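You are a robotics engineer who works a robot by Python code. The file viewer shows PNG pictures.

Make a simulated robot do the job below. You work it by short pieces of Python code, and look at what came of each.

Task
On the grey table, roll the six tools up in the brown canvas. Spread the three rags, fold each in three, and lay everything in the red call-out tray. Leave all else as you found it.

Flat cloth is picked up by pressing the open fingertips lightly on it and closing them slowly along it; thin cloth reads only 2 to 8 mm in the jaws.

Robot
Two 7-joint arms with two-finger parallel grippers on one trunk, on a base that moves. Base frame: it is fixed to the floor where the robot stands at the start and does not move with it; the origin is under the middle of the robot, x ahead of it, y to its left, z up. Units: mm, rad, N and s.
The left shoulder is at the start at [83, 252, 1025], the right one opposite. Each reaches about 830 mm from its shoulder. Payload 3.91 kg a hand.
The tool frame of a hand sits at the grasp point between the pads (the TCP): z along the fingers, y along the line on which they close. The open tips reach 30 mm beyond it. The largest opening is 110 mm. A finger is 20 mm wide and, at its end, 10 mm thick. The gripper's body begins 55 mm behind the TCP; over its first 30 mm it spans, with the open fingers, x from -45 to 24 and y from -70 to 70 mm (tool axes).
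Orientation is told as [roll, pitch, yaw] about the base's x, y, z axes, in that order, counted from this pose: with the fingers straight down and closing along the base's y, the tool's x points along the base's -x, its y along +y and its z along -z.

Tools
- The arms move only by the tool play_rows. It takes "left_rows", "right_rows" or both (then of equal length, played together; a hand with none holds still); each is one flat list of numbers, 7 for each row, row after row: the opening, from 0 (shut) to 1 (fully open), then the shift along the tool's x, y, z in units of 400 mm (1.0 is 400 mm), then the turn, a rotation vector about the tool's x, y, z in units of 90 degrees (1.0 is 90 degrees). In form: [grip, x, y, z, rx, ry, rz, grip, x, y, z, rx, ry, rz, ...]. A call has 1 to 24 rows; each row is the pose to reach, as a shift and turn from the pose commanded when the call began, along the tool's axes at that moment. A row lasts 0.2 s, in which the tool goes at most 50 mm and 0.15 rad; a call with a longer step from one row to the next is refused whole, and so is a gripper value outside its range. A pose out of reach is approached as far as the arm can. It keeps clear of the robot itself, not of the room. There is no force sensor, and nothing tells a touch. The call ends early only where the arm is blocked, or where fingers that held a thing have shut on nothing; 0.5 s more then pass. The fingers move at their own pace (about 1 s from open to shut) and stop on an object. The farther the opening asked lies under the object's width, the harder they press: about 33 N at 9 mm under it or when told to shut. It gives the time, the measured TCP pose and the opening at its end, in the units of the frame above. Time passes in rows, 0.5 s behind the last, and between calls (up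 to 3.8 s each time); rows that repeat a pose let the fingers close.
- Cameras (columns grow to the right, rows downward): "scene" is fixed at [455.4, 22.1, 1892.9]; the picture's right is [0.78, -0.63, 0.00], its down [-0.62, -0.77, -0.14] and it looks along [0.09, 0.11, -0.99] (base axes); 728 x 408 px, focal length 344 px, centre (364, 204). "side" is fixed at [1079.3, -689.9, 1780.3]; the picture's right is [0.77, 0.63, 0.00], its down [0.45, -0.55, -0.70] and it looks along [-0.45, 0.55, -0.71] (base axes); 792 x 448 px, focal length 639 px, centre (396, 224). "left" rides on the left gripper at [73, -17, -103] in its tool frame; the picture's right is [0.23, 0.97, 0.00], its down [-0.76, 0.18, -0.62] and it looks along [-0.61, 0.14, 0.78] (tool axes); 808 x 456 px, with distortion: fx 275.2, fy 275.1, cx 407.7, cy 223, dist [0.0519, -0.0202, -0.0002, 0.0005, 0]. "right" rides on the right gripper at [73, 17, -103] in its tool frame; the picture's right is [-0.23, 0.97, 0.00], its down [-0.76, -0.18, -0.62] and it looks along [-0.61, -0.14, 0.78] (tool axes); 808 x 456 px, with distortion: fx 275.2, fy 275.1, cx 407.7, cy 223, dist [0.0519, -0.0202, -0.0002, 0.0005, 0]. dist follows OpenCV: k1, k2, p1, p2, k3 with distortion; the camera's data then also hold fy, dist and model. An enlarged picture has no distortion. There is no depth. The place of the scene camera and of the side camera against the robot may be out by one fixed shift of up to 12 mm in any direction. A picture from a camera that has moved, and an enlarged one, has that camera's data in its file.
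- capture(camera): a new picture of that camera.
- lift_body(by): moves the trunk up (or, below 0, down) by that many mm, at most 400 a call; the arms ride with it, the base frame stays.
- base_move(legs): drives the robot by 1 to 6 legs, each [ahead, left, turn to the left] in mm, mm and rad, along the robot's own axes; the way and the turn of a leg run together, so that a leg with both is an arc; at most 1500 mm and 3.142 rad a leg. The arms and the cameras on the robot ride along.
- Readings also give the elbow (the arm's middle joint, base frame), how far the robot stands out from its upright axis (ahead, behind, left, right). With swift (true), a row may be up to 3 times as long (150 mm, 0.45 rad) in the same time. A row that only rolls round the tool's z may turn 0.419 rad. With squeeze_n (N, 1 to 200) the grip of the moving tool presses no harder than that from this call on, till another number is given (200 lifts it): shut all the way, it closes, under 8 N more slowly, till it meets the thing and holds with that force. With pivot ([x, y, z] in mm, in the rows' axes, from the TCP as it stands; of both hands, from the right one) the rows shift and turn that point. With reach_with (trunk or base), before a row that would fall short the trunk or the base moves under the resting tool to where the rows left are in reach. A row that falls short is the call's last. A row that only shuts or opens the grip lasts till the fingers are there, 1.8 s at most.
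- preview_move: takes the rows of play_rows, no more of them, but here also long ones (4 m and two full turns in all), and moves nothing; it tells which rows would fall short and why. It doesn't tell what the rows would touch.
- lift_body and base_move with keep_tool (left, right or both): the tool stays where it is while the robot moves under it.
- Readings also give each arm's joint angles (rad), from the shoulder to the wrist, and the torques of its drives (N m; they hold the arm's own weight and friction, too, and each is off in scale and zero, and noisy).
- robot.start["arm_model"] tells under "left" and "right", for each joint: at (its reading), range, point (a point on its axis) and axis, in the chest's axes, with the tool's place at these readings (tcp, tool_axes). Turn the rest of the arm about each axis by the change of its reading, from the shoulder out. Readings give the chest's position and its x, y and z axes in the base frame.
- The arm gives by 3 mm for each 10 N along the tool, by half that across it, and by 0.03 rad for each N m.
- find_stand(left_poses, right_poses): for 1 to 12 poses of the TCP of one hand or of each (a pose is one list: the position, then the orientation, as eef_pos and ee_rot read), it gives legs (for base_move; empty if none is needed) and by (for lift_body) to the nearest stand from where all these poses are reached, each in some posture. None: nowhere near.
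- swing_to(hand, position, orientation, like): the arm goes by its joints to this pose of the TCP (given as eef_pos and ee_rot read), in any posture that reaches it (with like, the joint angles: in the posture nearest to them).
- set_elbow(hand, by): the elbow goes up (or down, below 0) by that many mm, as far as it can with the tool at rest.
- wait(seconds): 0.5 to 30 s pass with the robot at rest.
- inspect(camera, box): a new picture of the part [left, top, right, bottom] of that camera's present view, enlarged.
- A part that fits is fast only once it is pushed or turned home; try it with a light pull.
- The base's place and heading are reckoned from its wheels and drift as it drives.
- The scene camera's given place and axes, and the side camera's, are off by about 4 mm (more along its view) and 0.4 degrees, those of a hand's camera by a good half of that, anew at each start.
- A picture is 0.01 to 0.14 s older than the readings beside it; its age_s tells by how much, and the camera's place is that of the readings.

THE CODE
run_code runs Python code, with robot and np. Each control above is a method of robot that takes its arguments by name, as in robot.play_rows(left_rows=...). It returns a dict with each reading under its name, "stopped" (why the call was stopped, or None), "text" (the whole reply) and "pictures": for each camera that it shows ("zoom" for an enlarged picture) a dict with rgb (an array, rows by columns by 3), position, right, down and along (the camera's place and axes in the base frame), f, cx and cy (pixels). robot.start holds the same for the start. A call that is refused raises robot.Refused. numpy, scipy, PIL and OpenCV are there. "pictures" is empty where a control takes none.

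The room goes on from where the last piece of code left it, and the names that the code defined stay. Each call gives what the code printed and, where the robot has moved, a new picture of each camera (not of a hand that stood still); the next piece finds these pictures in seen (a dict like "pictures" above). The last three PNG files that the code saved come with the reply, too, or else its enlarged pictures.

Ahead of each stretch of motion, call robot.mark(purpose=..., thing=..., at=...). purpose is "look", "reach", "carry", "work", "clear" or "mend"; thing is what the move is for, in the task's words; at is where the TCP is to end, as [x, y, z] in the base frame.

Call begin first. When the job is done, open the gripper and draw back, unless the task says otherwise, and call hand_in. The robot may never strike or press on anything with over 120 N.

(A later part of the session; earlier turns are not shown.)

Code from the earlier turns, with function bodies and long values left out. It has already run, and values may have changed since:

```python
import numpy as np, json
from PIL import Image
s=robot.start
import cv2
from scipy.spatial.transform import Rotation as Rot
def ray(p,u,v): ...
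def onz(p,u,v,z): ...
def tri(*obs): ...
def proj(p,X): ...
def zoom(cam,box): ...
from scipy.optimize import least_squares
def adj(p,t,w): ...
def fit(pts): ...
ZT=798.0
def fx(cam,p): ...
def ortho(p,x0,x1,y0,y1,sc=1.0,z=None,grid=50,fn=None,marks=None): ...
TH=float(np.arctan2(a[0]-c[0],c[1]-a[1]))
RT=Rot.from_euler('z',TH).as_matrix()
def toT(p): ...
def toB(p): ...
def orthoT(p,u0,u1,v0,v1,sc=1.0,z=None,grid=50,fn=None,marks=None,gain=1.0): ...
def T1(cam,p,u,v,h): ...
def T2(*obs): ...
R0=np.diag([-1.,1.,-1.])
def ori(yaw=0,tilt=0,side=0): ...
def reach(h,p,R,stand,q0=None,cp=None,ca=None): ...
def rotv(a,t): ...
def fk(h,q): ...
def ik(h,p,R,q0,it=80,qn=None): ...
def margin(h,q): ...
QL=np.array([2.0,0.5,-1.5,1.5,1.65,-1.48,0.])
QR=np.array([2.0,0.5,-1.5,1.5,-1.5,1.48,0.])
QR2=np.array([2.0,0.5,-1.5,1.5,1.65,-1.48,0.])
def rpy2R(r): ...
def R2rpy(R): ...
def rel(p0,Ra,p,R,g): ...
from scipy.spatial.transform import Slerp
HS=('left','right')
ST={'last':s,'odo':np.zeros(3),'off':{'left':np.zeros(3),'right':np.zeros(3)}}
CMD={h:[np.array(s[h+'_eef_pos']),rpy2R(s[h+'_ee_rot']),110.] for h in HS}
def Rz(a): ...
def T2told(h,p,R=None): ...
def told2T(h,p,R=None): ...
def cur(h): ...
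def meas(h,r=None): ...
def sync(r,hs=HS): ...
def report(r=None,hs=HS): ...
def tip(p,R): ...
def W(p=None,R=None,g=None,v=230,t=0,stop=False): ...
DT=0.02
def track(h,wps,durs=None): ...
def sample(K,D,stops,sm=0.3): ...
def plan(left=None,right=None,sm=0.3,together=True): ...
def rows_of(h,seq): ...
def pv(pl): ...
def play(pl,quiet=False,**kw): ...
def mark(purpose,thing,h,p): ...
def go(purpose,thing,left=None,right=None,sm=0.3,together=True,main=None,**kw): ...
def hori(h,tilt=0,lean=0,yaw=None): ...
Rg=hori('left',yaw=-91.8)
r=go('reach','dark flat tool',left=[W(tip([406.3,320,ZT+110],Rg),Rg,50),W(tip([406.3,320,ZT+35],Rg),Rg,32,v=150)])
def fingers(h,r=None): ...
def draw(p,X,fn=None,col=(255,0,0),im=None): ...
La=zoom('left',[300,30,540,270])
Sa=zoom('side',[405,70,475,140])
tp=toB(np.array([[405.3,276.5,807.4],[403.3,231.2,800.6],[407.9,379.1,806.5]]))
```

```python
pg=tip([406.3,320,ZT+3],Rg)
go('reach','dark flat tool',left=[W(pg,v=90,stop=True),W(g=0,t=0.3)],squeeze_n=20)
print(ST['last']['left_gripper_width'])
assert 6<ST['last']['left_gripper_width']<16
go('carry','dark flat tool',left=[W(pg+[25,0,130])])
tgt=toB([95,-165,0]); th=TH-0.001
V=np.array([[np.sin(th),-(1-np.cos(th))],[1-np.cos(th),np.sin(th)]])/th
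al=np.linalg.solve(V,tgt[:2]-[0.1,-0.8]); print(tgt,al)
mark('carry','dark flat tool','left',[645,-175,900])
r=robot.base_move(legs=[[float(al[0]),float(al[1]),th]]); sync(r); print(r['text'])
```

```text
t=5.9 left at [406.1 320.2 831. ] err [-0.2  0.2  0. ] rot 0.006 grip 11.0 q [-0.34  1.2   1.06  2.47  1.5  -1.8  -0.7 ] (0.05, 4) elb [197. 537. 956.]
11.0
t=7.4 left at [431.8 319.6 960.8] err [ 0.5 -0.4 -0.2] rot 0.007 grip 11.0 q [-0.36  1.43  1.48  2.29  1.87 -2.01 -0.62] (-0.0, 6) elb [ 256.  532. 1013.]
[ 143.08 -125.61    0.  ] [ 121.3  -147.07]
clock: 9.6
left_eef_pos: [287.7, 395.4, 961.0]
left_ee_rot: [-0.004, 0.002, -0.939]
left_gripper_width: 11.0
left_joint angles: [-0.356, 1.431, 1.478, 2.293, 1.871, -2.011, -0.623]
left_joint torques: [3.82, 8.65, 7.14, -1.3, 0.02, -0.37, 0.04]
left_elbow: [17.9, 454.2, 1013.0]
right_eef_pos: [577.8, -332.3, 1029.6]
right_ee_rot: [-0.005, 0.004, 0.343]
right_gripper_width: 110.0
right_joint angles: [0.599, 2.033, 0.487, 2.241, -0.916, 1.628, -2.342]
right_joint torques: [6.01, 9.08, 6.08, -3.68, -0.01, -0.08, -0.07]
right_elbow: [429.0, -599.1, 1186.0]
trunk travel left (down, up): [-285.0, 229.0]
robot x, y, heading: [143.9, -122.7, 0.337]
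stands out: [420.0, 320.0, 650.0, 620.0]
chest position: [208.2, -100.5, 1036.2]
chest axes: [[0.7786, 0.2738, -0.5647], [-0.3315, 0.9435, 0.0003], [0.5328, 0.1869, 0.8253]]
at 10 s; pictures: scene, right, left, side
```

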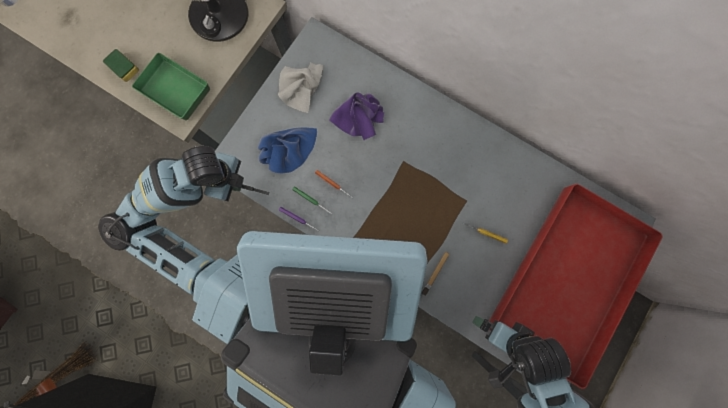

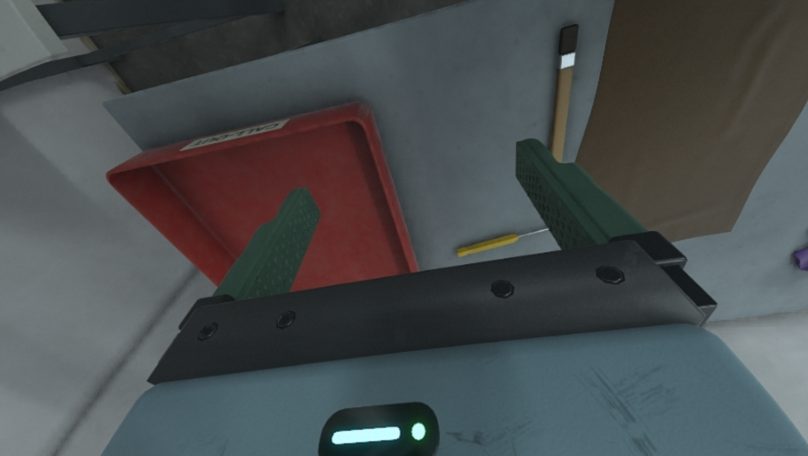

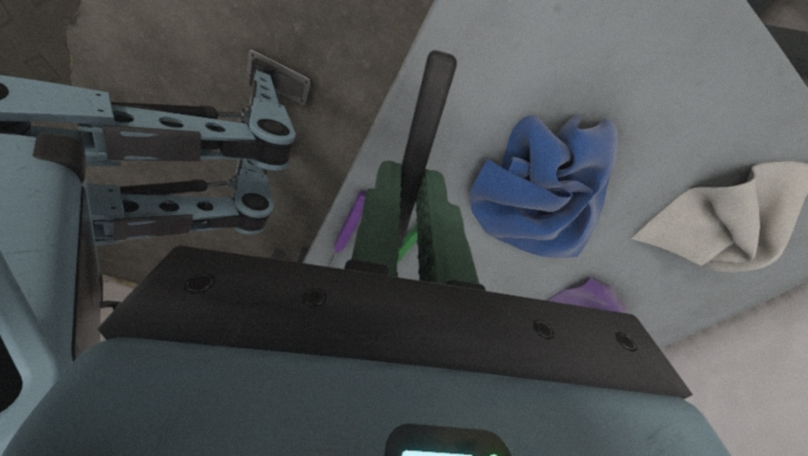

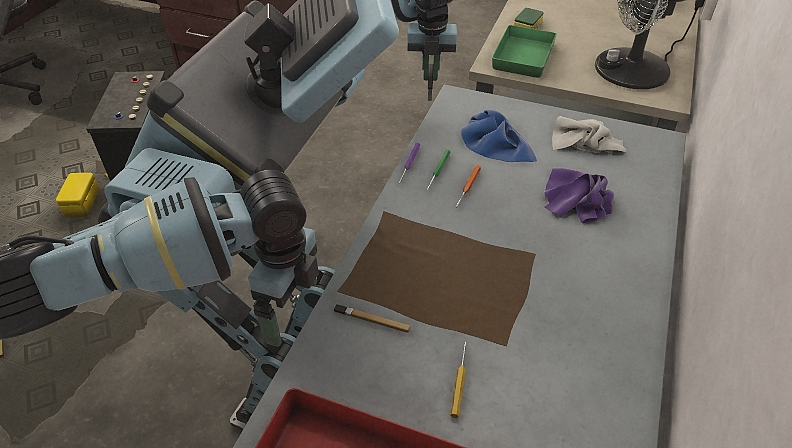

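```python
def ikT(h,p,R,q0,r=None):
    r=r or ST['last']; cp=np.array(r['chest position']); ca=np.array(r['chest axes']).T
    q,Q=T2told(h,p,R); out=ik(h,ca.T@(q-cp),ca.T@Q,q0); return out[0]
def swing(h,p,R,q0,purpose,thing):
    like=ikT(h,p,R,q0); q,Q=T2told(h,p,R); mark(purpose,thing,h,p); print('like',like)
    r=robot.swing_to(hand=h,position=[float(x) for x in q],orientation=[float(x) for x in R2rpy(Q)],like=[float(x) for x in like])
    sync(r,[h]); report(r,[h]); return r
Rl=hori('left')
r=swing('left',tip([646,-165,ZT+90],Rl),Rl,QL,'carry','dark flat tool'); print(r['text'])
```

```text
like [ 2.36  0.14 -1.59  1.34  1.76 -1.62 -0.38]
Traceback (most recent call last):
  File "code19", line 10, in <module>
    r=swing('left',tip([646,-165,ZT+90],Rl),Rl,QL,'carry','dark flat tool'); print(r['text'])
  File "code19", line 7, in swing
    r=robot.swing_to(hand=h,position=[float(x) for x in q],orientation=[float(x) for x in R2rpy(Q)],like=[float(x) for x in like])
Refused: it found no way there; nothing moved
at 10 s; pictures: scene, side
```

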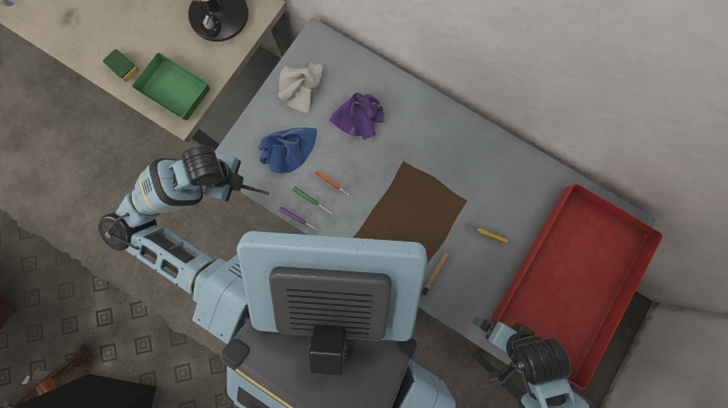

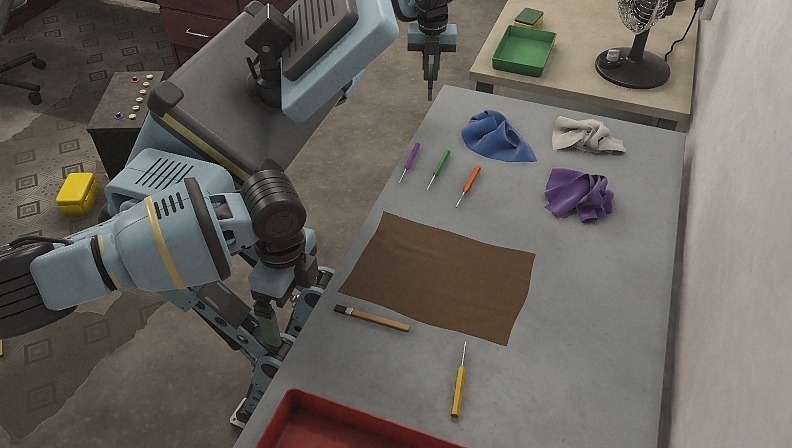

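```python
def swingcheck(h,q1,r=None):
    r=r or ST['last']; cp=np.array(r['chest position']); ca=np.array(r['chest axes']).T; q0=np.array(r[h+'_joint angles'])
    Pp=[];E=[];Z=[]
    for t in np.linspace(0,1,21):
        x,Rm,pts,_=fk(h,q0+t*(q1-q0)); Pp.append(told2T(h,ca@x+cp)); E.append(told2T(h,ca@pts[3]+cp)); Z.append((ca@Rm)[2,2])
    Pp=np.array(Pp);d=Pp[-1]-Pp[0];d=d/np.linalg.norm(d); e=Pp-Pp[0]; dev=np.linalg.norm(e-np.outer(e@d,d),axis=1).max()
    E=np.array(E)
    return dict(dev=round(dev),minz=round(Pp[:,2].min()),sink=round(min(Pp[0,2],Pp[-1,2])-Pp[:,2].min()),elbow=E[E[:,2].argmin()].round(),tilt=round(np.degrees(np.arccos(-max(Z)))))
print(cur('left')[0],cur('right')[0])
for p in ([646,-165,916],[600,-50,950],[560,50,960],[520,120,960],[480,200,960]):
    q1=ikT('left',p,Rl,QL); print(p,q1,swingcheck('left',q1))
for p,yaw in (([496,-340,930],0),([496,-340,980],0),([470,-450,1000],0),([440,-500,1020],0)):
  for q0 in (QR,QR2):
    q1=ikT('right',p,hori('right',yaw=yaw),q0); print(p,q1,swingcheck('right',q1))
pl=plan(left=[W([646,-165,930],Rl)]); print(pv(pl))
```

```text
[399.71 281.68 961.  ] [ 440.   -500.68 1029.6 ]
[646, -165, 916] [ 2.36  0.14 -1.59  1.34  1.75 -1.61 -0.37] {'dev': 127, 'minz': 836, 'sink': 80, 'elbow': array([297., 325., 819.]), 'tilt': 52}
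[600, -50, 950] [ 2.44  0.51 -1.57  1.74  1.82 -1.66 -0.34] {'dev': 81, 'minz': 883, 'sink': 67, 'elbow': array([284., 365., 867.]), 'tilt': 39}
[560, 50, 960] [ 2.46  0.83 -1.54  1.97  1.85 -1.71 -0.41] {'dev': 56, 'minz': 907, 'sink': 53, 'elbow': array([266., 391., 909.]), 'tilt': 28}
[520, 120, 960] [ 2.45  1.07 -1.49  2.12  1.86 -1.78 -0.49] {'dev': 39, 'minz': 922, 'sink': 38, 'elbow': array([248., 407., 944.]), 'tilt': 19}
[480, 200, 960] [ 2.39  1.35 -1.38  2.2   1.86 -1.86 -0.68] {'dev': 21, 'minz': 939, 'sink': 21, 'elbow': array([210., 420., 982.]), 'tilt': 9}
[496, -340, 930] [ 2.39  0.83 -1.49  2.24 -1.3   1.67 -1.71] {'dev': 65, 'minz': 930, 'sink': 0, 'elbow': array([ 309., -722.,  995.]), 'tilt': 23}
[496, -340, 930] [ 2.42  0.83 -1.51  2.24  1.85 -1.65  1.43] {'dev': 238, 'minz': 930, 'sink': 0, 'elbow': array([ 310., -722.,  996.]), 'tilt': 111}
[496, -340, 980] [ 2.49  0.81 -1.44  2.17 -1.18  1.74 -1.73] {'dev': 54, 'minz': 968, 'sink': 12, 'elbow': array([ 293., -729., 1001.]), 'tilt': 25}
[496, -340, 980] [ 2.51  0.82 -1.47  2.17  1.97 -1.72  1.41] {'dev': 251, 'minz': 980, 'sink': 0, 'elbow': array([ 294., -729., 1002.]), 'tilt': 114}
[470, -450, 1000] [ 2.51  1.16 -1.36  2.24 -1.12  1.88 -1.96] {'dev': 50, 'minz': 983, 'sink': 17, 'elbow': array([ 260., -739., 1029.]), 'tilt': 16}
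[470, -450, 1000] [ 2.54  1.16 -1.4   2.24  2.02 -1.87  1.17] {'dev': 250, 'minz': 1000, 'sink': 0, 'elbow': array([ 245., -742., 1029.]), 'tilt': 111}
[440, -500, 1020] [ 2.51  1.32 -1.25  2.26 -1.06  2.   -2.07] {'dev': 56, 'minz': 1001, 'sink': 19, 'elbow': array([ 235., -744., 1039.]), 'tilt': 12}
[440, -500, 1020] [ 2.55  1.33 -1.29  2.26  2.09 -1.99  1.07] {'dev': 172, 'minz': 1020, 'sink': 0, 'elbow': array([ 234., -744., 1039.]), 'tilt': 111}
left hand would fall short: row 9, 10, 11, 12, 13 (row 9: joint 2 at its end (1 is at the shoulder); short by 4.0 mm and 0.0 rad; another posture of the arm reaches the last pose; with reach_with the robot looks for a place from which the rows are in reach)
at 10 s; pictures: scene, side
```

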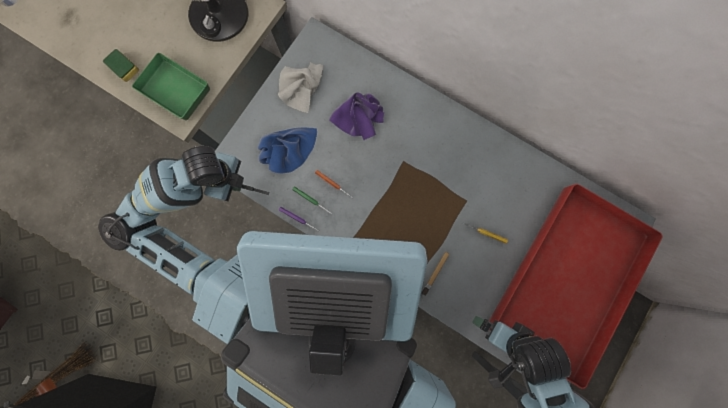

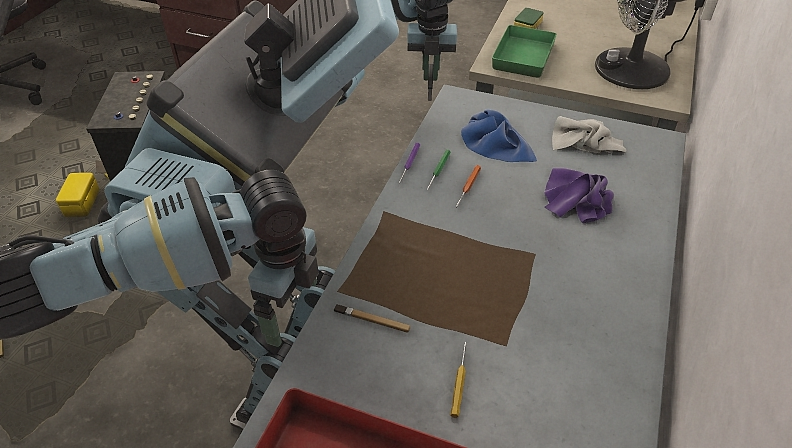

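```python
r=swing('left',[520,120,960],Rl,QL,'carry','dark flat tool')
Rb=hori('right',yaw=1.0)
r=swing('right',[496,-340,930],Rb,QR,'reach','brush')
r=go('carry','dark flat tool',left=[W([640,-150,920],Rl),W(tip([646,-165,ZT+35],Rl),v=150)],right=[W(tip([496,-340,ZT+70],Rb),Rb,40),W(tip([496,-340,ZT+35],Rb),Rb,32,v=150)])
```

```text
like [ 2.45  1.07 -1.49  2.12  1.86 -1.78 -0.49]
Traceback (most recent call last):
  File "code21", line 2, in <module>
    r=swing('left',[520,120,960],Rl,QL,'carry','dark flat tool')
  File "code19", line 7, in swing
    r=robot.swing_to(hand=h,position=[float(x) for x in q],orientation=[float(x) for x in R2rpy(Q)],like=[float(x) for x in like])
Refused: it found no way there; nothing moved
at 10 s; pictures: scene, side
```

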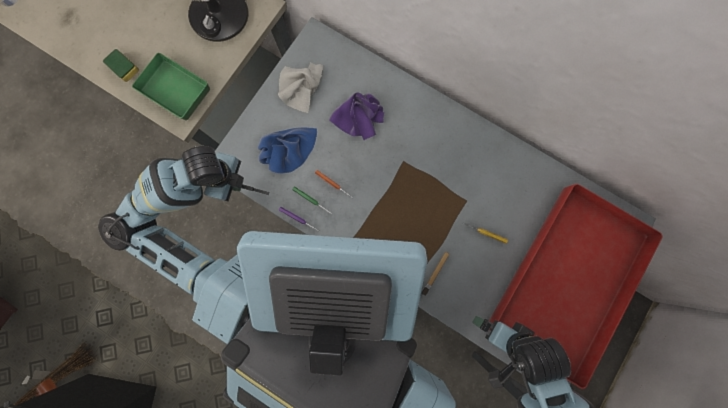

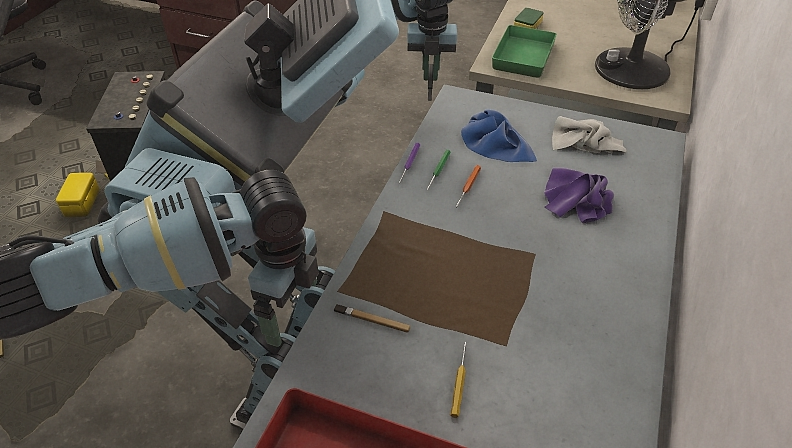

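```python
Rb=hori('right',yaw=1.0)
try: r=swing('right',[496,-340,930],Rb,QR,'reach','brush'); print(r['text'])
except robot.Refused as e: print('refused',e)
```

```text
like [ 2.39  0.83 -1.49  2.24 -1.3   1.67 -1.73]
t=13.9 right at [ 496.4 -339.3  930.3] err [0. 0. 0.] rot 0.000 grip 110.0 q [ 2.33  0.82 -1.41  2.24 -1.32  1.72 -1.71] (0.28, 4) elb [ 430. -636. 1067.]
clock: 13.9
left_eef_pos: [287.7, 395.6, 961.0]
left_ee_rot: [-0.004, 0.002, -0.939]
left_gripper_width: 11.0
left_joint angles: [-0.368, 1.431, 1.491, 2.293, 1.873, -2.011, -0.623]
left_joint torques: [3.63, 8.89, 7.3, -1.45, 0.08, -0.27, 0.05]
left_elbow: [18.0, 453.0, 1012.9]
right_eef_pos: [579.2, -161.4, 930.3]
right_ee_rot: [-0.003, -0.002, 0.344]
right_gripper_width: 110.0
right_joint angles: [2.325, 0.824, -1.408, 2.238, -1.319, 1.723, -1.709]
right_joint torques: [12.99, -1.31, 7.29, -1.54, 0.03, 0.02, -0.11]
right_elbow: [612.2, -463.1, 1067.0]
trunk travel left (down, up): [-285.0, 229.0]
robot x, y, heading: [144.2, -122.9, 0.337]
stands out: [440.0, 320.0, 650.0, 540.0]
chest position: [208.4, -100.4, 1035.8]
chest axes: [[0.7784, 0.2737, -0.5649], [-0.3317, 0.9434, 0.0], [0.5329, 0.1874, 0.8251]]
at 14 s; pictures: scene, right, side
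```

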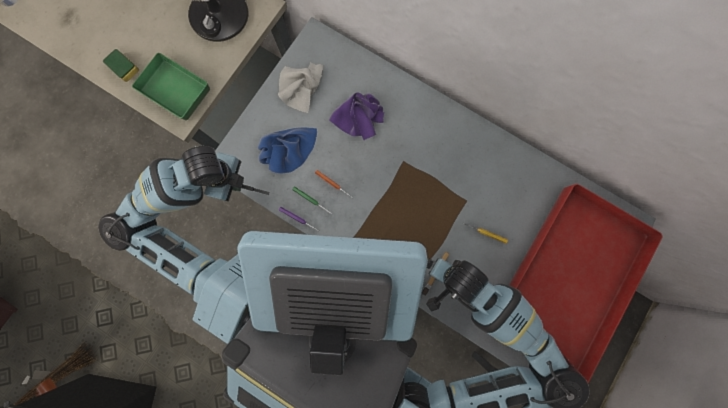

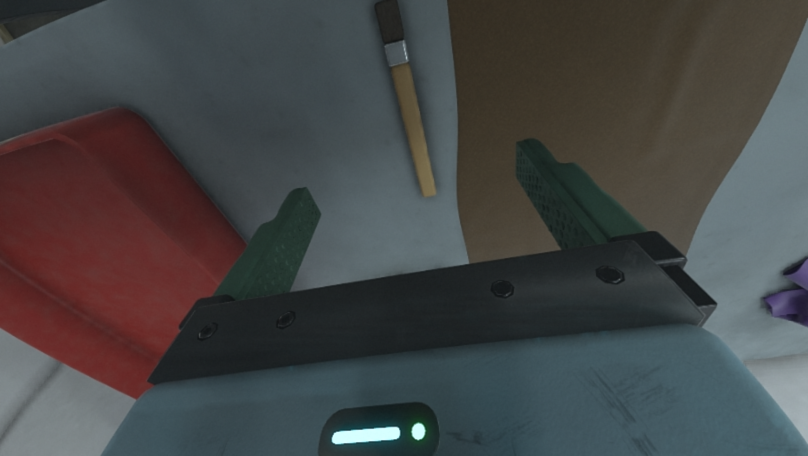

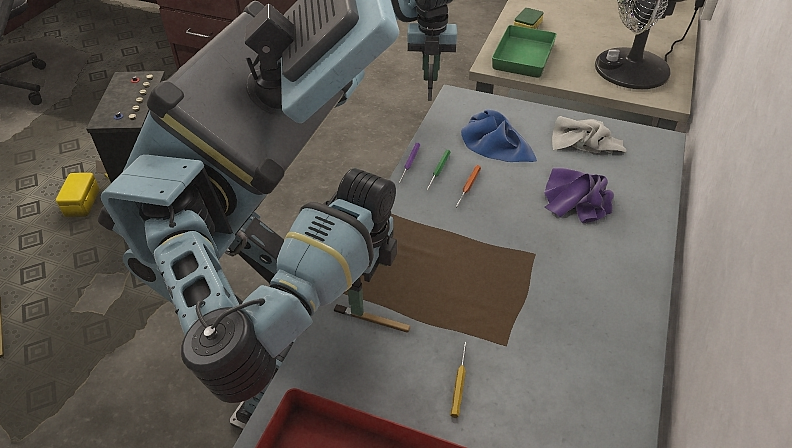

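```python
r=go('carry','dark flat tool',left=[W([465,205,940],Rl)])
for p in ([560,50,975],[530,110,960],[500,160,950]):
    print(p,swingcheck('left',ikT('left',p,Rl,QL)))
    try: r=swing('left',p,Rl,QL,'carry','dark flat tool'); break
    except robot.Refused as e: print('refused',e)
Ra=zoom('right',[300,0,560,230])
```

```text
t=15.2 left at [465.5 204.9 940.2] err [ 0.5 -0.1  0.2] rot 0.003 grip 11.0 q [-0.43  1.73  1.37  2.27  1.85 -1.77 -0.7 ] (0.24, 6) elb [ 249.  415. 1062.]
[560, 50, 975] {'dev': 45, 'minz': 905, 'sink': 35, 'elbow': array([287., 395., 941.]), 'tilt': 26}
like [ 2.5   0.82 -1.54  1.95  1.88 -1.74 -0.41]
refused it found no way there; nothing moved
[530, 110, 960] {'dev': 32, 'minz': 912, 'sink': 28, 'elbow': array([259., 410., 970.]), 'tilt': 18}
like [ 2.46  1.03 -1.51  2.09  1.86 -1.76 -0.49]
refused it found no way there; nothing moved
[500, 160, 950] {'dev': 21, 'minz': 920, 'sink': 20, 'elbow': array([245., 416., 996.]), 'tilt': 11}
like [ 2.41  1.22 -1.45  2.19  1.84 -1.8  -0.58]
refused it found no way there; nothing moved
at 15 s; pictures: scene, left, side, 052_zoom.png
```

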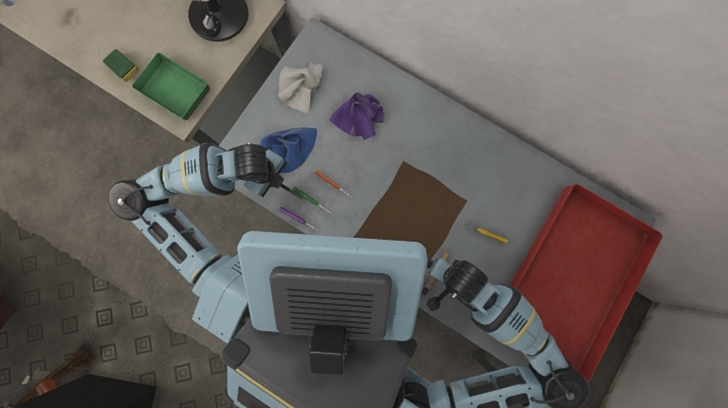

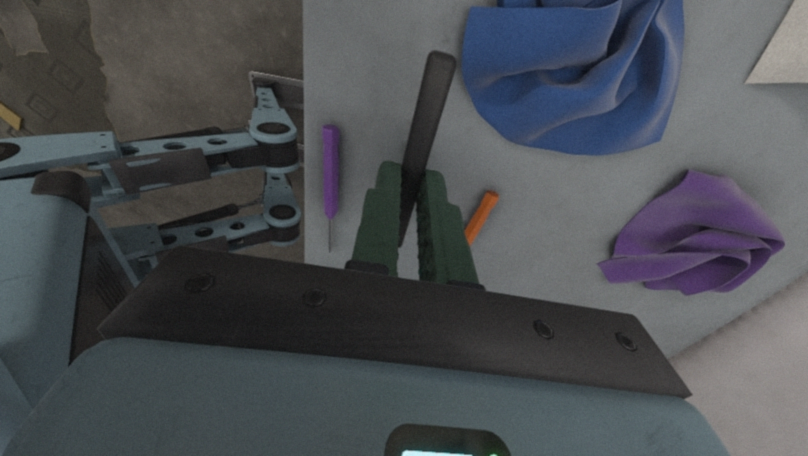

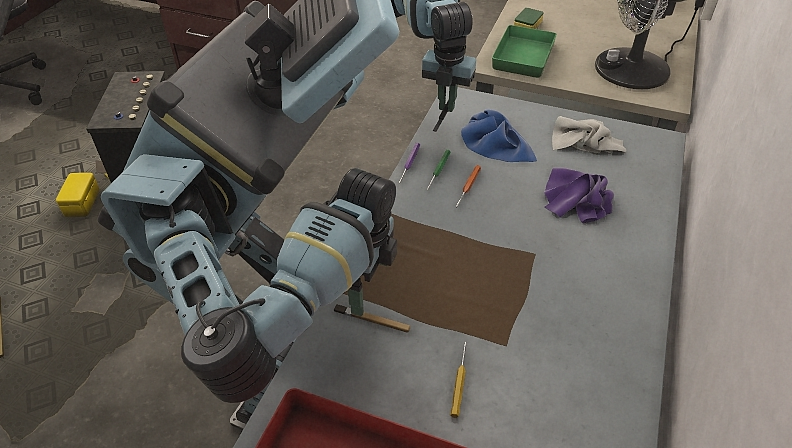

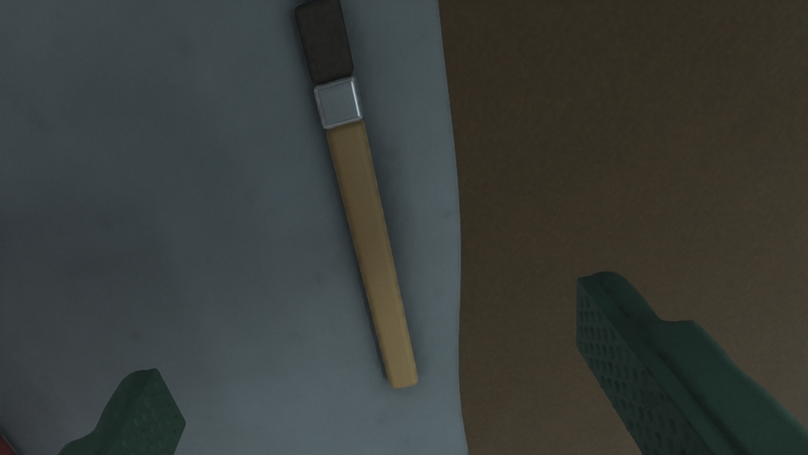

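```python
def swing0(h,p,R,purpose,thing,like=None):
    q,Q=T2told(h,p,R); mark(purpose,thing,h,p); kw={} if like is None else {'like':[float(x) for x in like]}
    r=robot.swing_to(hand=h,position=[float(x) for x in q],orientation=[float(x) for x in R2rpy(Q)],**kw)
    sync(r,[h]); report(r,[h]); return r
for p in ([640,-140,950],):
    try: r=swing0('left',p,Rl,'carry','dark flat tool'); print(r['text']); break
    except robot.Refused as e: print('refused',e)
```

```text
refused it found no way there; nothing moved
at 15 s; pictures: scene, side
```

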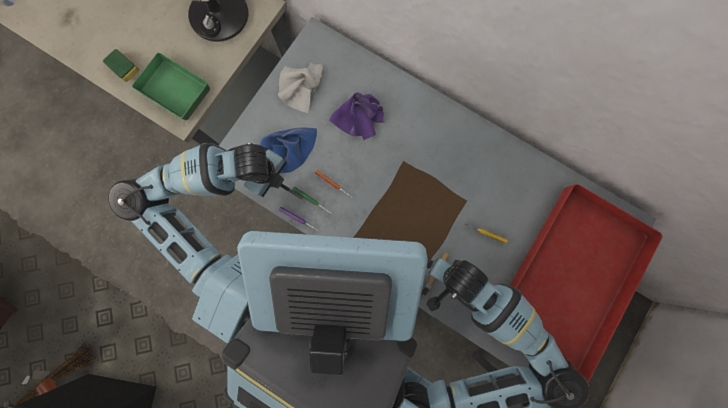

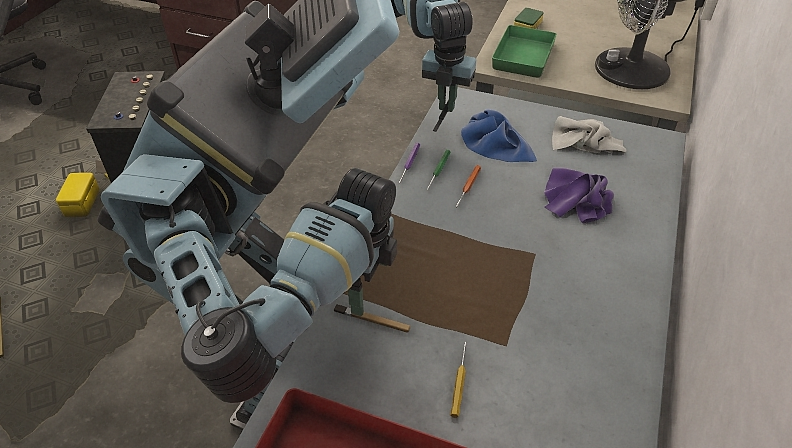

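```python
def ik_fix(h,p,R,q0,j,val,r=None):
    r=r or ST['last']; cp=np.array(r['chest position']); ca=np.array(r['chest axes']).T
    q,Q=T2told(h,p,R); pp=ca.T@(q-cp); RR=ca.T@Q
    def f(x):
        qq=np.insert(x,j,val); a,Rm,_,_=fk(h,qq); return np.r_[(pp-a)/300,Rot.from_matrix(RR@Rm.T).as_rotvec()]
    o=least_squares(f,np.delete(q0,j)); return np.insert(o.x,j,val),o.cost
done=False
for p in ([520,130,990],[490,175,980],[480,190,950]):
  for j1 in (2.0,1.5,1.0):
    q1,c=ik_fix('left',p,Rl,np.array([j1,1.2,-1.0,2.1,1.7,-1.8,-0.6]),0,j1); sc_=swingcheck('left',q1); print(p,q1,round(c,5),sc_,margin('left',q1))
    if c>1e-6 or margin('left',q1)[0]<0.03 or sc_['elbow'][2]<900: continue
    try: r=swing0('left',p,Rl,'carry','dark flat tool',like=q1); done=True; break
    except robot.Refused as e: print('refused',e)
  if done: break
```

```text
[520, 130, 990] [ 2.    0.95 -0.83  2.08  1.79 -2.14 -0.43] 0.0 {'dev': 33, 'minz': 926, 'sink': 14, 'elbow': array([280., 397., 941.]), 'tilt': 14} (-0.13, 6)
[520, 130, 990] [ 1.5   0.22 -0.    2.16  4.18 -3.31  2.42] 0.00637 {'dev': 146, 'minz': 902, 'sink': 38, 'elbow': array([312., 287., 790.]), 'tilt': 57} (-1.32, 5)
[520, 130, 990] [ 1.    1.86 -0.    2.37  2.04 -1.43 -0.82] 0.08365 {'dev': 13, 'minz': 940, 'sink': 0, 'elbow': array([ 249.,  415., 1062.]), 'tilt': 13} (0.14, 4)
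[490, 175, 980] [ 2.    1.17 -0.86  2.17  1.84 -2.06 -0.54] 0.0 {'dev': 43, 'minz': 939, 'sink': 1, 'elbow': array([250., 413., 979.]), 'tilt': 9} (-0.05, 6)
[490, 175, 980] [ 1.5   0.5   0.    2.19  1.59 -2.83 -0.39] 0.00069 {'dev': 71, 'minz': 902, 'sink': 39, 'elbow': array([319., 323., 830.]), 'tilt': 12} (-0.83, 6)
[490, 175, 980] [ 1.    1.76 -0.    2.34  1.97 -1.59 -0.82] 0.03422 {'dev': 5, 'minz': 940, 'sink': 0, 'elbow': array([ 249.,  415., 1062.]), 'tilt': 8} (0.18, 4)
[480, 190, 950] [ 2.    1.29 -0.97  2.23  1.81 -1.94 -0.62] 0.0 {'dev': 26, 'minz': 931, 'sink': 10, 'elbow': array([243., 417., 997.]), 'tilt': 6} (0.06, 6)
refused it found no way there; nothing moved
[480, 190, 950] [ 1.5   1.01 -0.31  2.23  1.7  -2.3  -0.54] 0.0 {'dev': 36, 'minz': 923, 'sink': 18, 'elbow': array([284., 390., 922.]), 'tilt': 6} (-0.29, 6)
[480, 190, 950] [ 1.    1.51  0.    2.34  1.81 -1.79 -0.76] 0.01841 {'dev': 15, 'minz': 933, 'sink': 0, 'elbow': array([ 211.,  423., 1018.]), 'tilt': 6} (0.17, 4)
at 15 s; pictures: scene, side
```

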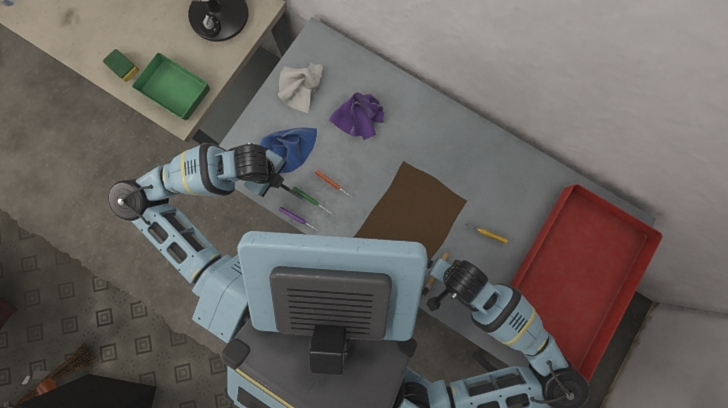

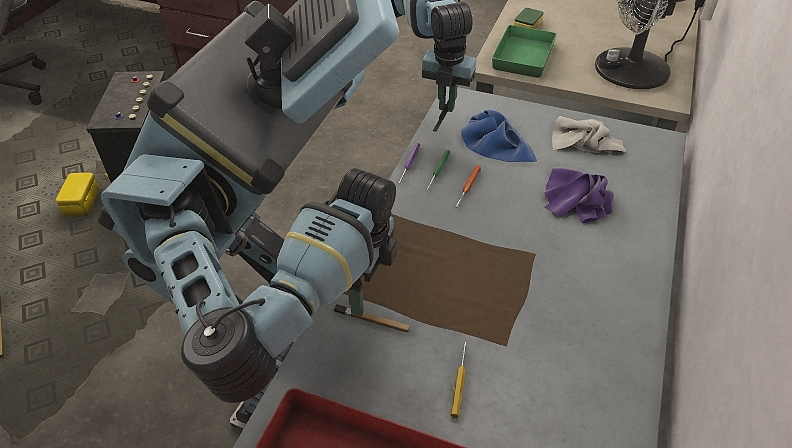

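```python
import io,contextlib
fin=tip([646,-165,ZT+60],Rl)
res=[]
for via,Rv in [([480,150,870],Rl),([480,100,880],Rl),([450,50,880],Rl),([420,100,900],Rl),([500,100,1050],Rl),([450,100,1100],Rl),([480,150,900],hori('left',lean=30)),([470,170,900],hori('left',tilt=-25)),([470,170,900],hori('left',tilt=25)),([480,100,950],hori('left',lean=-25)),([600,200,900],Rl),([400,0,930],Rl)]:
    pl=plan(left=[W(via,Rv),W(fin,Rl)]); print(via,pv(pl)[:150])
```

```text
[480, 150, 870] left hand would fall short: row 8, 9, 10, 11, 12 (row 8: joint 2 at its end (1 is at the shoulder); short by 6.0 mm and 0.0 rad; another posture of th
[480, 100, 880] left hand would fall short: row 8, 9, 10, 11 (row 8: joint 2 at its end (1 is at the shoulder); short by 42.0 mm and 0.0 rad; another posture of the a
[450, 50, 880] left hand would fall short: row 8, 9, 10, 11, 12 (row 8: joint 2 at its end (1 is at the shoulder); short by 13.0 mm and 0.0 rad; another posture of t
[420, 100, 900] left hand would fall short: row 8, 9, 10, 11, 12 (row 8: joint 2 at its end (1 is at the shoulder); short by 9.0 mm and 0.0 rad; another posture of th
[500, 100, 1050] left hand would fall short: row 9, 10, 11, 12, 13 (row 9: joint 2 at its end (1 is at the shoulder); short by 30.0 mm and 0.0 rad; another posture of 
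[450, 100, 1100] left hand would fall short: row 10, 11, 12, 13, 14, 15 (row 10: joint 2 at its end (1 is at the shoulder); short by 3.0 mm and 0.0 rad; another postur
[480, 150, 900] left hand would fall short: row 10, 11, 12, 13 (row 10: joint 2 at its end (1 is at the shoulder); short by 12.0 mm and 0.017 rad; another posture of 
[470, 170, 900] left hand would fall short: row 4, 5, 10, 11, 12, 13 (row 4: joint 4 at its end (1 is at the shoulder); short by 21.0 mm and 0.087 rad; another postur
[470, 170, 900] left hand would fall short: row 9, 10, 11, 12, 13 (row 9: joint 2 at its end (1 is at the shoulder); short by 11.0 mm and 0.017 rad; another posture o
[480, 100, 950] left hand would fall short: row 7, 8, 9, 10, 11, 12 (row 7: joint 2 at its end (1 is at the shoulder); short by 16.0 mm and 0.017 rad; another posture
[600, 200, 900] left hand would fall short: row 9, 10, 11, 12, 13 (row 9: joint 2 at its end (1 is at the shoulder); short by 8.0 mm and 0.0 rad; another posture of t
[400, 0, 930] left hand would fall short: row 8, 9, 10, 11, 12, 13 (row 8: joint 2 at its end (1 is at the shoulder); short by 3.0 mm and 0.0 rad; another posture o
at 15 s; pictures: scene, side
```

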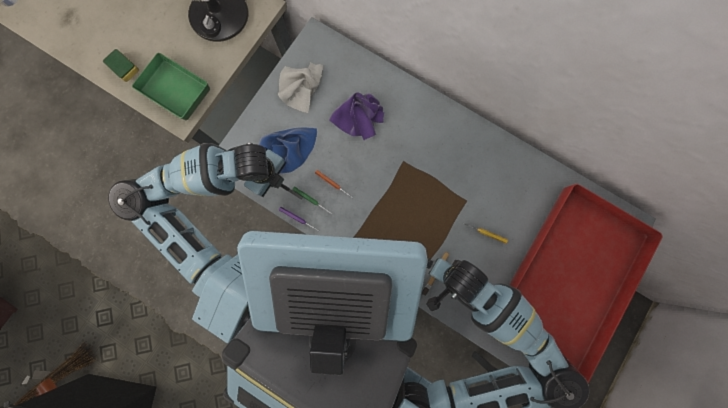

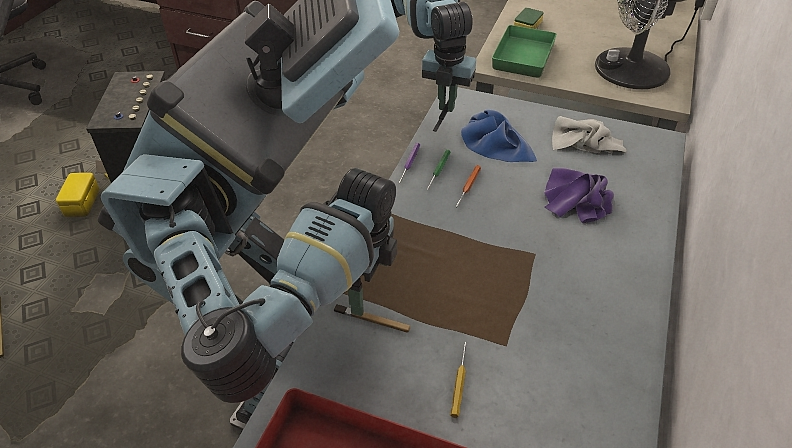

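```python
p=[480,170,1020]
q1,c=ik_fix('left',p,Rl,np.array([0.4,2.1,0.5,2.1,2.1,-1.5,-0.7]),0,0.4); print(q1,c,swingcheck('left',q1),margin('left',q1))
try: 
    r=swing0('left',p,Rl,'carry','dark flat tool',like=q1)
except robot.Refused as e: print('refused',e)
```

```text
[ 0.4   2.14  0.56  2.13  2.2  -1.52 -0.82] 6.74305658849659e-19 {'dev': 21, 'minz': 940, 'sink': 0, 'elbow': array([ 249.,  415., 1062.]), 'tilt': 2} (0.38, 4)
t=17.7 left at [ 480.2  169.6 1019.8] err [0. 0. 0.] rot 0.000 grip 11.0 q [ 0.39  2.14  0.57  2.13  2.2  -1.52 -0.82] (0.38, 4) elb [ 241.  363. 1208.]
at 18 s; pictures: scene, left, side
```

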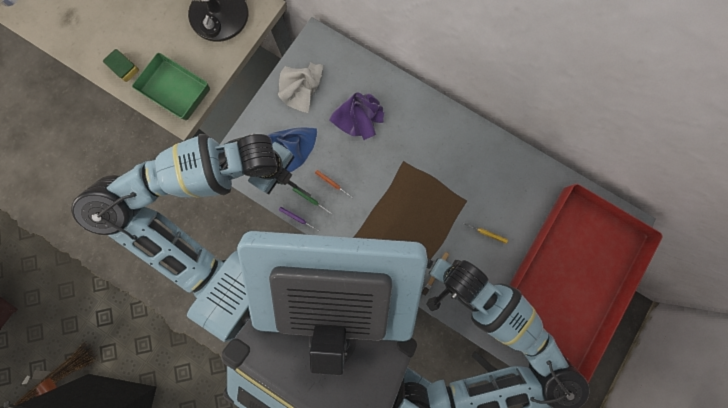

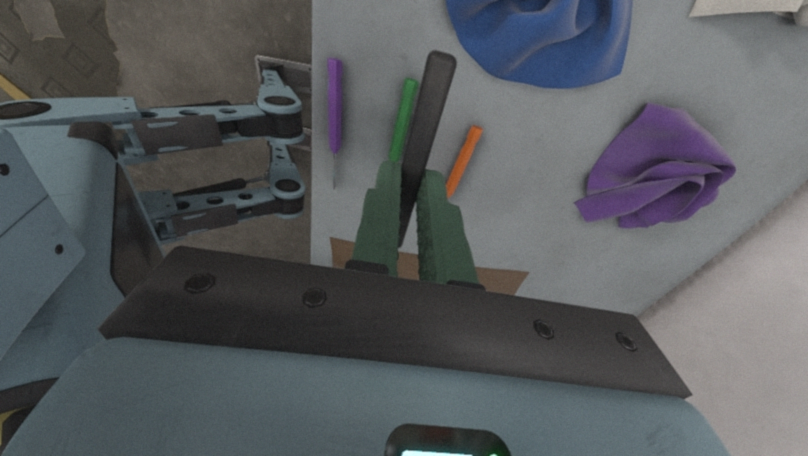

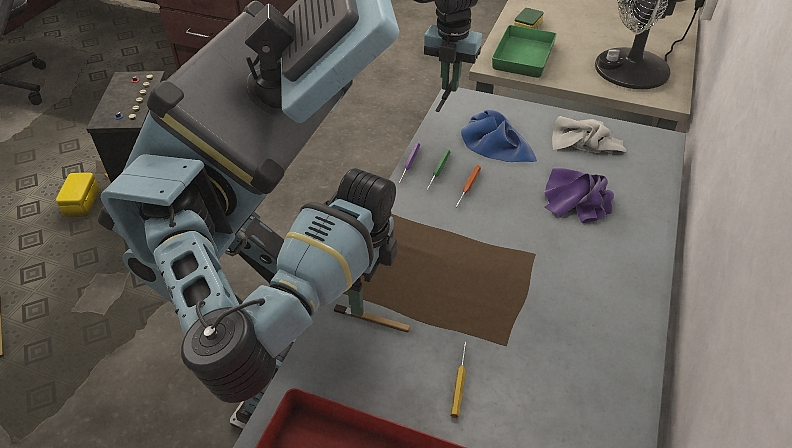

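```python
for p in ([640,-140,930],[600,-50,950],[550,60,970],[510,130,990]):
    print(p,swingcheck('left',ikT('left',p,Rl,QL)))
    try: r=swing('left',p,Rl,QL,'carry','dark flat tool'); break
    except robot.Refused as e: print('refused',e)
```

```text
[640, -140, 930] {'dev': 140, 'minz': 895, 'sink': 35, 'elbow': array([357., 358., 933.]), 'tilt': 42}
like [ 2.39  0.22 -1.59  1.42  1.78 -1.63 -0.37]
refused it found no way there; nothing moved
[600, -50, 950] {'dev': 105, 'minz': 923, 'sink': 27, 'elbow': array([317., 389., 965.]), 'tilt': 35}
like [ 2.44  0.51 -1.57  1.74  1.83 -1.66 -0.34]
refused it found no way there; nothing moved
[550, 60, 970] {'dev': 82, 'minz': 944, 'sink': 26, 'elbow': array([ 282.,  407., 1001.]), 'tilt': 26}
like [ 2.49  0.86 -1.53  2.    1.88 -1.74 -0.41]
refused it found no way there; nothing moved
[510, 130, 990] {'dev': 78, 'minz': 964, 'sink': 26, 'elbow': array([ 255.,  415., 1022.]), 'tilt': 20}
like [ 2.52  1.09 -1.47  2.11  1.93 -1.84 -0.5 ]
refused it found no way there; nothing moved
at 18 s; pictures: scene, side
```

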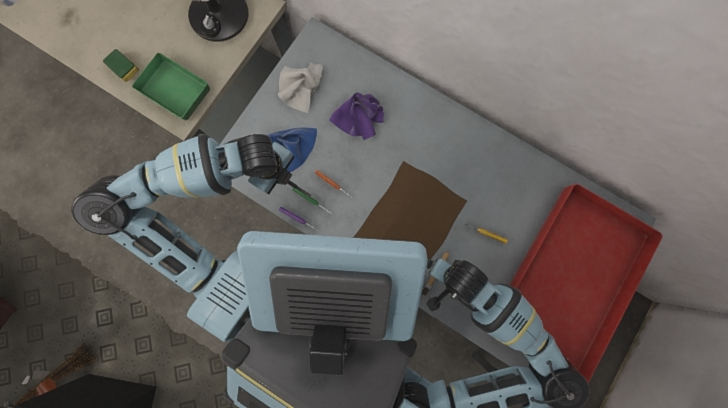

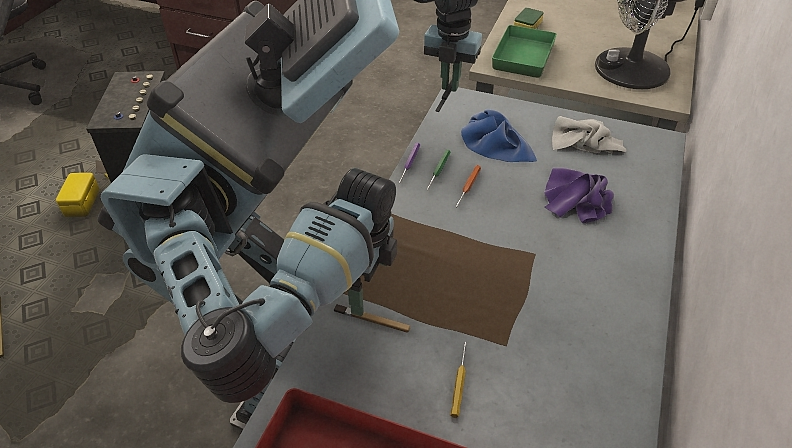

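```python
c_=[]
for u in (420,450,480,510):
 for v in (120,160,200,240):
  for z in (920,960,1000):
   for j1 in (1.7,2.0,2.3):
    q1,c=ik_fix('left',[u,v,z],Rl,np.array([j1,1.4,-0.9,2.2,1.8,-1.8,-0.7]),0,j1)
    if c>1e-6 or margin('left',q1)[0]<0.06: continue
    k=swingcheck('left',q1); c_.append((k['tilt'],u,v,z,q1,k))
c_.sort(key=lambda a:a[0])
for a in c_[:25]: print(a[1:])
```

```text
(420, 240, 920, array([ 1.7 ,  1.65, -0.79,  2.37,  1.82, -1.76, -0.82]), {'dev': 49, 'minz': 920, 'sink': 0, 'elbow': array([ 180.,  424., 1046.]), 'tilt': 1})
(420, 240, 920, array([ 2.  ,  1.64, -1.08,  2.37,  1.81, -1.78, -0.81]), {'dev': 57, 'minz': 920, 'sink': 0, 'elbow': array([ 183.,  424., 1038.]), 'tilt': 2})
(420, 240, 960, array([ 1.7 ,  1.59, -0.63,  2.32,  1.91, -1.9 , -0.79]), {'dev': 39, 'minz': 960, 'sink': 0, 'elbow': array([ 197.,  423., 1041.]), 'tilt': 2})
(450, 240, 920, array([ 1.7 ,  1.54, -0.78,  2.28,  1.77, -1.82, -0.81]), {'dev': 56, 'minz': 920, 'sink': 0, 'elbow': array([ 214.,  422., 1029.]), 'tilt': 2})
(420, 200, 920, array([ 1.7 ,  1.51, -0.74,  2.44,  1.83, -1.82, -0.63]), {'dev': 58, 'minz': 920, 'sink': 0, 'elbow': array([ 222.,  421., 1026.]), 'tilt': 3})
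(420, 200, 920, array([ 2.  ,  1.52, -1.05,  2.44,  1.84, -1.8 , -0.64]), {'dev': 65, 'minz': 920, 'sink': 0, 'elbow': array([ 220.,  422., 1032.]), 'tilt': 4})
(420, 240, 920, array([ 2.3 ,  1.63, -1.37,  2.37,  1.81, -1.8 , -0.81]), {'dev': 65, 'minz': 920, 'sink': 0, 'elbow': array([ 185.,  424., 1032.]), 'tilt': 4})
(420, 240, 960, array([ 2.  ,  1.58, -0.93,  2.32,  1.91, -1.91, -0.78]), {'dev': 44, 'minz': 960, 'sink': 0, 'elbow': array([ 198.,  423., 1039.]), 'tilt': 4})
(450, 200, 920, array([ 1.7 ,  1.4 , -0.74,  2.34,  1.77, -1.88, -0.64]), {'dev': 67, 'minz': 920, 'sink': 0, 'elbow': array([ 253.,  416., 1010.]), 'tilt': 4})
(450, 240, 920, array([ 2.  ,  1.54, -1.09,  2.28,  1.77, -1.81, -0.82]), {'dev': 63, 'minz': 920, 'sink': 0, 'elbow': array([ 213.,  422., 1032.]), 'tilt': 4})
(480, 240, 920, array([ 1.7 ,  1.43, -0.77,  2.19,  1.71, -1.88, -0.82]), {'dev': 66, 'minz': 920, 'sink': 0, 'elbow': array([ 247.,  417., 1013.]), 'tilt': 4})
(420, 240, 960, array([ 2.3 ,  1.58, -1.23,  2.32,  1.91, -1.91, -0.78]), {'dev': 50, 'minz': 960, 'sink': 0, 'elbow': array([ 189.,  424., 1038.]), 'tilt': 5})
(450, 240, 960, array([ 2.  ,  1.49, -0.94,  2.24,  1.85, -1.93, -0.79]), {'dev': 50, 'minz': 959, 'sink': 1, 'elbow': array([ 228.,  420., 1034.]), 'tilt': 5})
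(480, 200, 920, array([ 1.7 ,  1.3 , -0.74,  2.25,  1.72, -1.94, -0.66]), {'dev': 79, 'minz': 920, 'sink': 0, 'elbow': array([281., 407., 996.]), 'tilt': 5})
(510, 240, 920, array([ 1.7 ,  1.32, -0.75,  2.09,  1.65, -1.94, -0.84]), {'dev': 79, 'minz': 920, 'sink': 0, 'elbow': array([277., 408., 998.]), 'tilt': 5})
(420, 200, 920, array([ 2.3 ,  1.53, -1.36,  2.44,  1.84, -1.79, -0.64]), {'dev': 72, 'minz': 920, 'sink': 0, 'elbow': array([ 208.,  423., 1035.]), 'tilt': 6})
(420, 200, 960, array([ 2.  ,  1.46, -0.89,  2.39,  1.94, -1.92, -0.6 ]), {'dev': 56, 'minz': 960, 'sink': 0, 'elbow': array([ 225.,  421., 1033.]), 'tilt': 6})
(450, 200, 920, array([ 2.  ,  1.44, -1.07,  2.34,  1.79, -1.82, -0.65]), {'dev': 73, 'minz': 920, 'sink': 0, 'elbow': array([ 235.,  419., 1027.]), 'tilt': 6})
(450, 240, 920, array([ 2.3 ,  1.55, -1.39,  2.28,  1.78, -1.8 , -0.82]), {'dev': 70, 'minz': 920, 'sink': 0, 'elbow': array([ 203.,  423., 1034.]), 'tilt': 6})
(480, 240, 920, array([ 2.  ,  1.46, -1.1 ,  2.19,  1.73, -1.83, -0.83]), {'dev': 72, 'minz': 920, 'sink': 0, 'elbow': array([ 230.,  420., 1027.]), 'tilt': 6})
(450, 200, 960, array([ 2.  ,  1.38, -0.92,  2.3 ,  1.88, -1.95, -0.62]), {'dev': 64, 'minz': 958, 'sink': 2, 'elbow': array([ 250.,  416., 1026.]), 'tilt': 7})
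(450, 240, 960, array([ 2.3 ,  1.5 , -1.26,  2.24,  1.86, -1.91, -0.79]), {'dev': 54, 'minz': 958, 'sink': 2, 'elbow': array([ 204.,  423., 1037.]), 'tilt': 7})
(480, 200, 920, array([ 2.  ,  1.36, -1.08,  2.25,  1.75, -1.84, -0.68]), {'dev': 83, 'minz': 920, 'sink': 0, 'elbow': array([ 246.,  417., 1020.]), 'tilt': 7})
(510, 240, 920, array([ 2.  ,  1.37, -1.1 ,  2.09,  1.69, -1.85, -0.85]), {'dev': 83, 'minz': 920, 'sink': 0, 'elbow': array([ 256.,  415., 1020.]), 'tilt': 7})
(420, 200, 960, array([ 2.3 ,  1.48, -1.21,  2.39,  1.95, -1.89, -0.61]), {'dev': 61, 'minz': 958, 'sink': 2, 'elbow': array([ 210.,  422., 1038.]), 'tilt': 8})
at 18 s; pictures: none, as the robot has not moved
```

```python
for p,j1 in (([500,140,950],2.05),([475,180,950],2.05),([450,200,950],2.05),([430,220,960],2.0),([430,220,960],1.7),([430,230,975],1.3)):
    q1,c=ik_fix('left',p,Rl,np.array([j1,1.4,-0.9,2.2,1.8,-1.8,-0.7]),0,j1); print(p,q1,c,swingcheck('left',q1),margin('left',q1))
    try: r=swing0('left',p,Rl,'carry','dark flat tool',like=q1); break
    except robot.Refused as e: print('refused',e)
```

```text
[500, 140, 950] [ 2.05  1.11 -1.03  2.2   1.79 -1.95 -0.47] 6.6692819456674e-26 {'dev': 98, 'minz': 940, 'sink': 10, 'elbow': array([ 277.,  409., 1001.]), 'tilt': 13} (0.06, 6)
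refused it found no way there; nothing moved
[475, 180, 950] [ 2.05  1.29 -1.02  2.25  1.83 -1.93 -0.58] 2.6325055224669193e-30 {'dev': 85, 'minz': 946, 'sink': 4, 'elbow': array([ 251.,  416., 1018.]), 'tilt': 9} (0.08, 6)
refused it found no way there; nothing moved
[450, 200, 950] [ 2.05  1.4  -1.01  2.31  1.86 -1.91 -0.63] 1.8818089333187355e-31 {'dev': 68, 'minz': 949, 'sink': 1, 'elbow': array([ 232.,  420., 1029.]), 'tilt': 7} (0.1, 6)
refused it found no way there; nothing moved
[430, 220, 960] [ 2.    1.5  -0.92  2.33  1.91 -1.92 -0.69] 8.549563399781338e-19 {'dev': 51, 'minz': 960, 'sink': 0, 'elbow': array([ 226.,  421., 1035.]), 'tilt': 5} (0.08, 6)
t=21.5 left at [430.2 219.7 960. ] err [0. 0. 0.] rot 0.000 grip 11.0 q [ 1.5   1.43 -0.39  2.33  1.88 -2.   -0.66] (0.0, 6) elb [ 239.  419. 1012.]
at 22 s; pictures: scene, left, side
```

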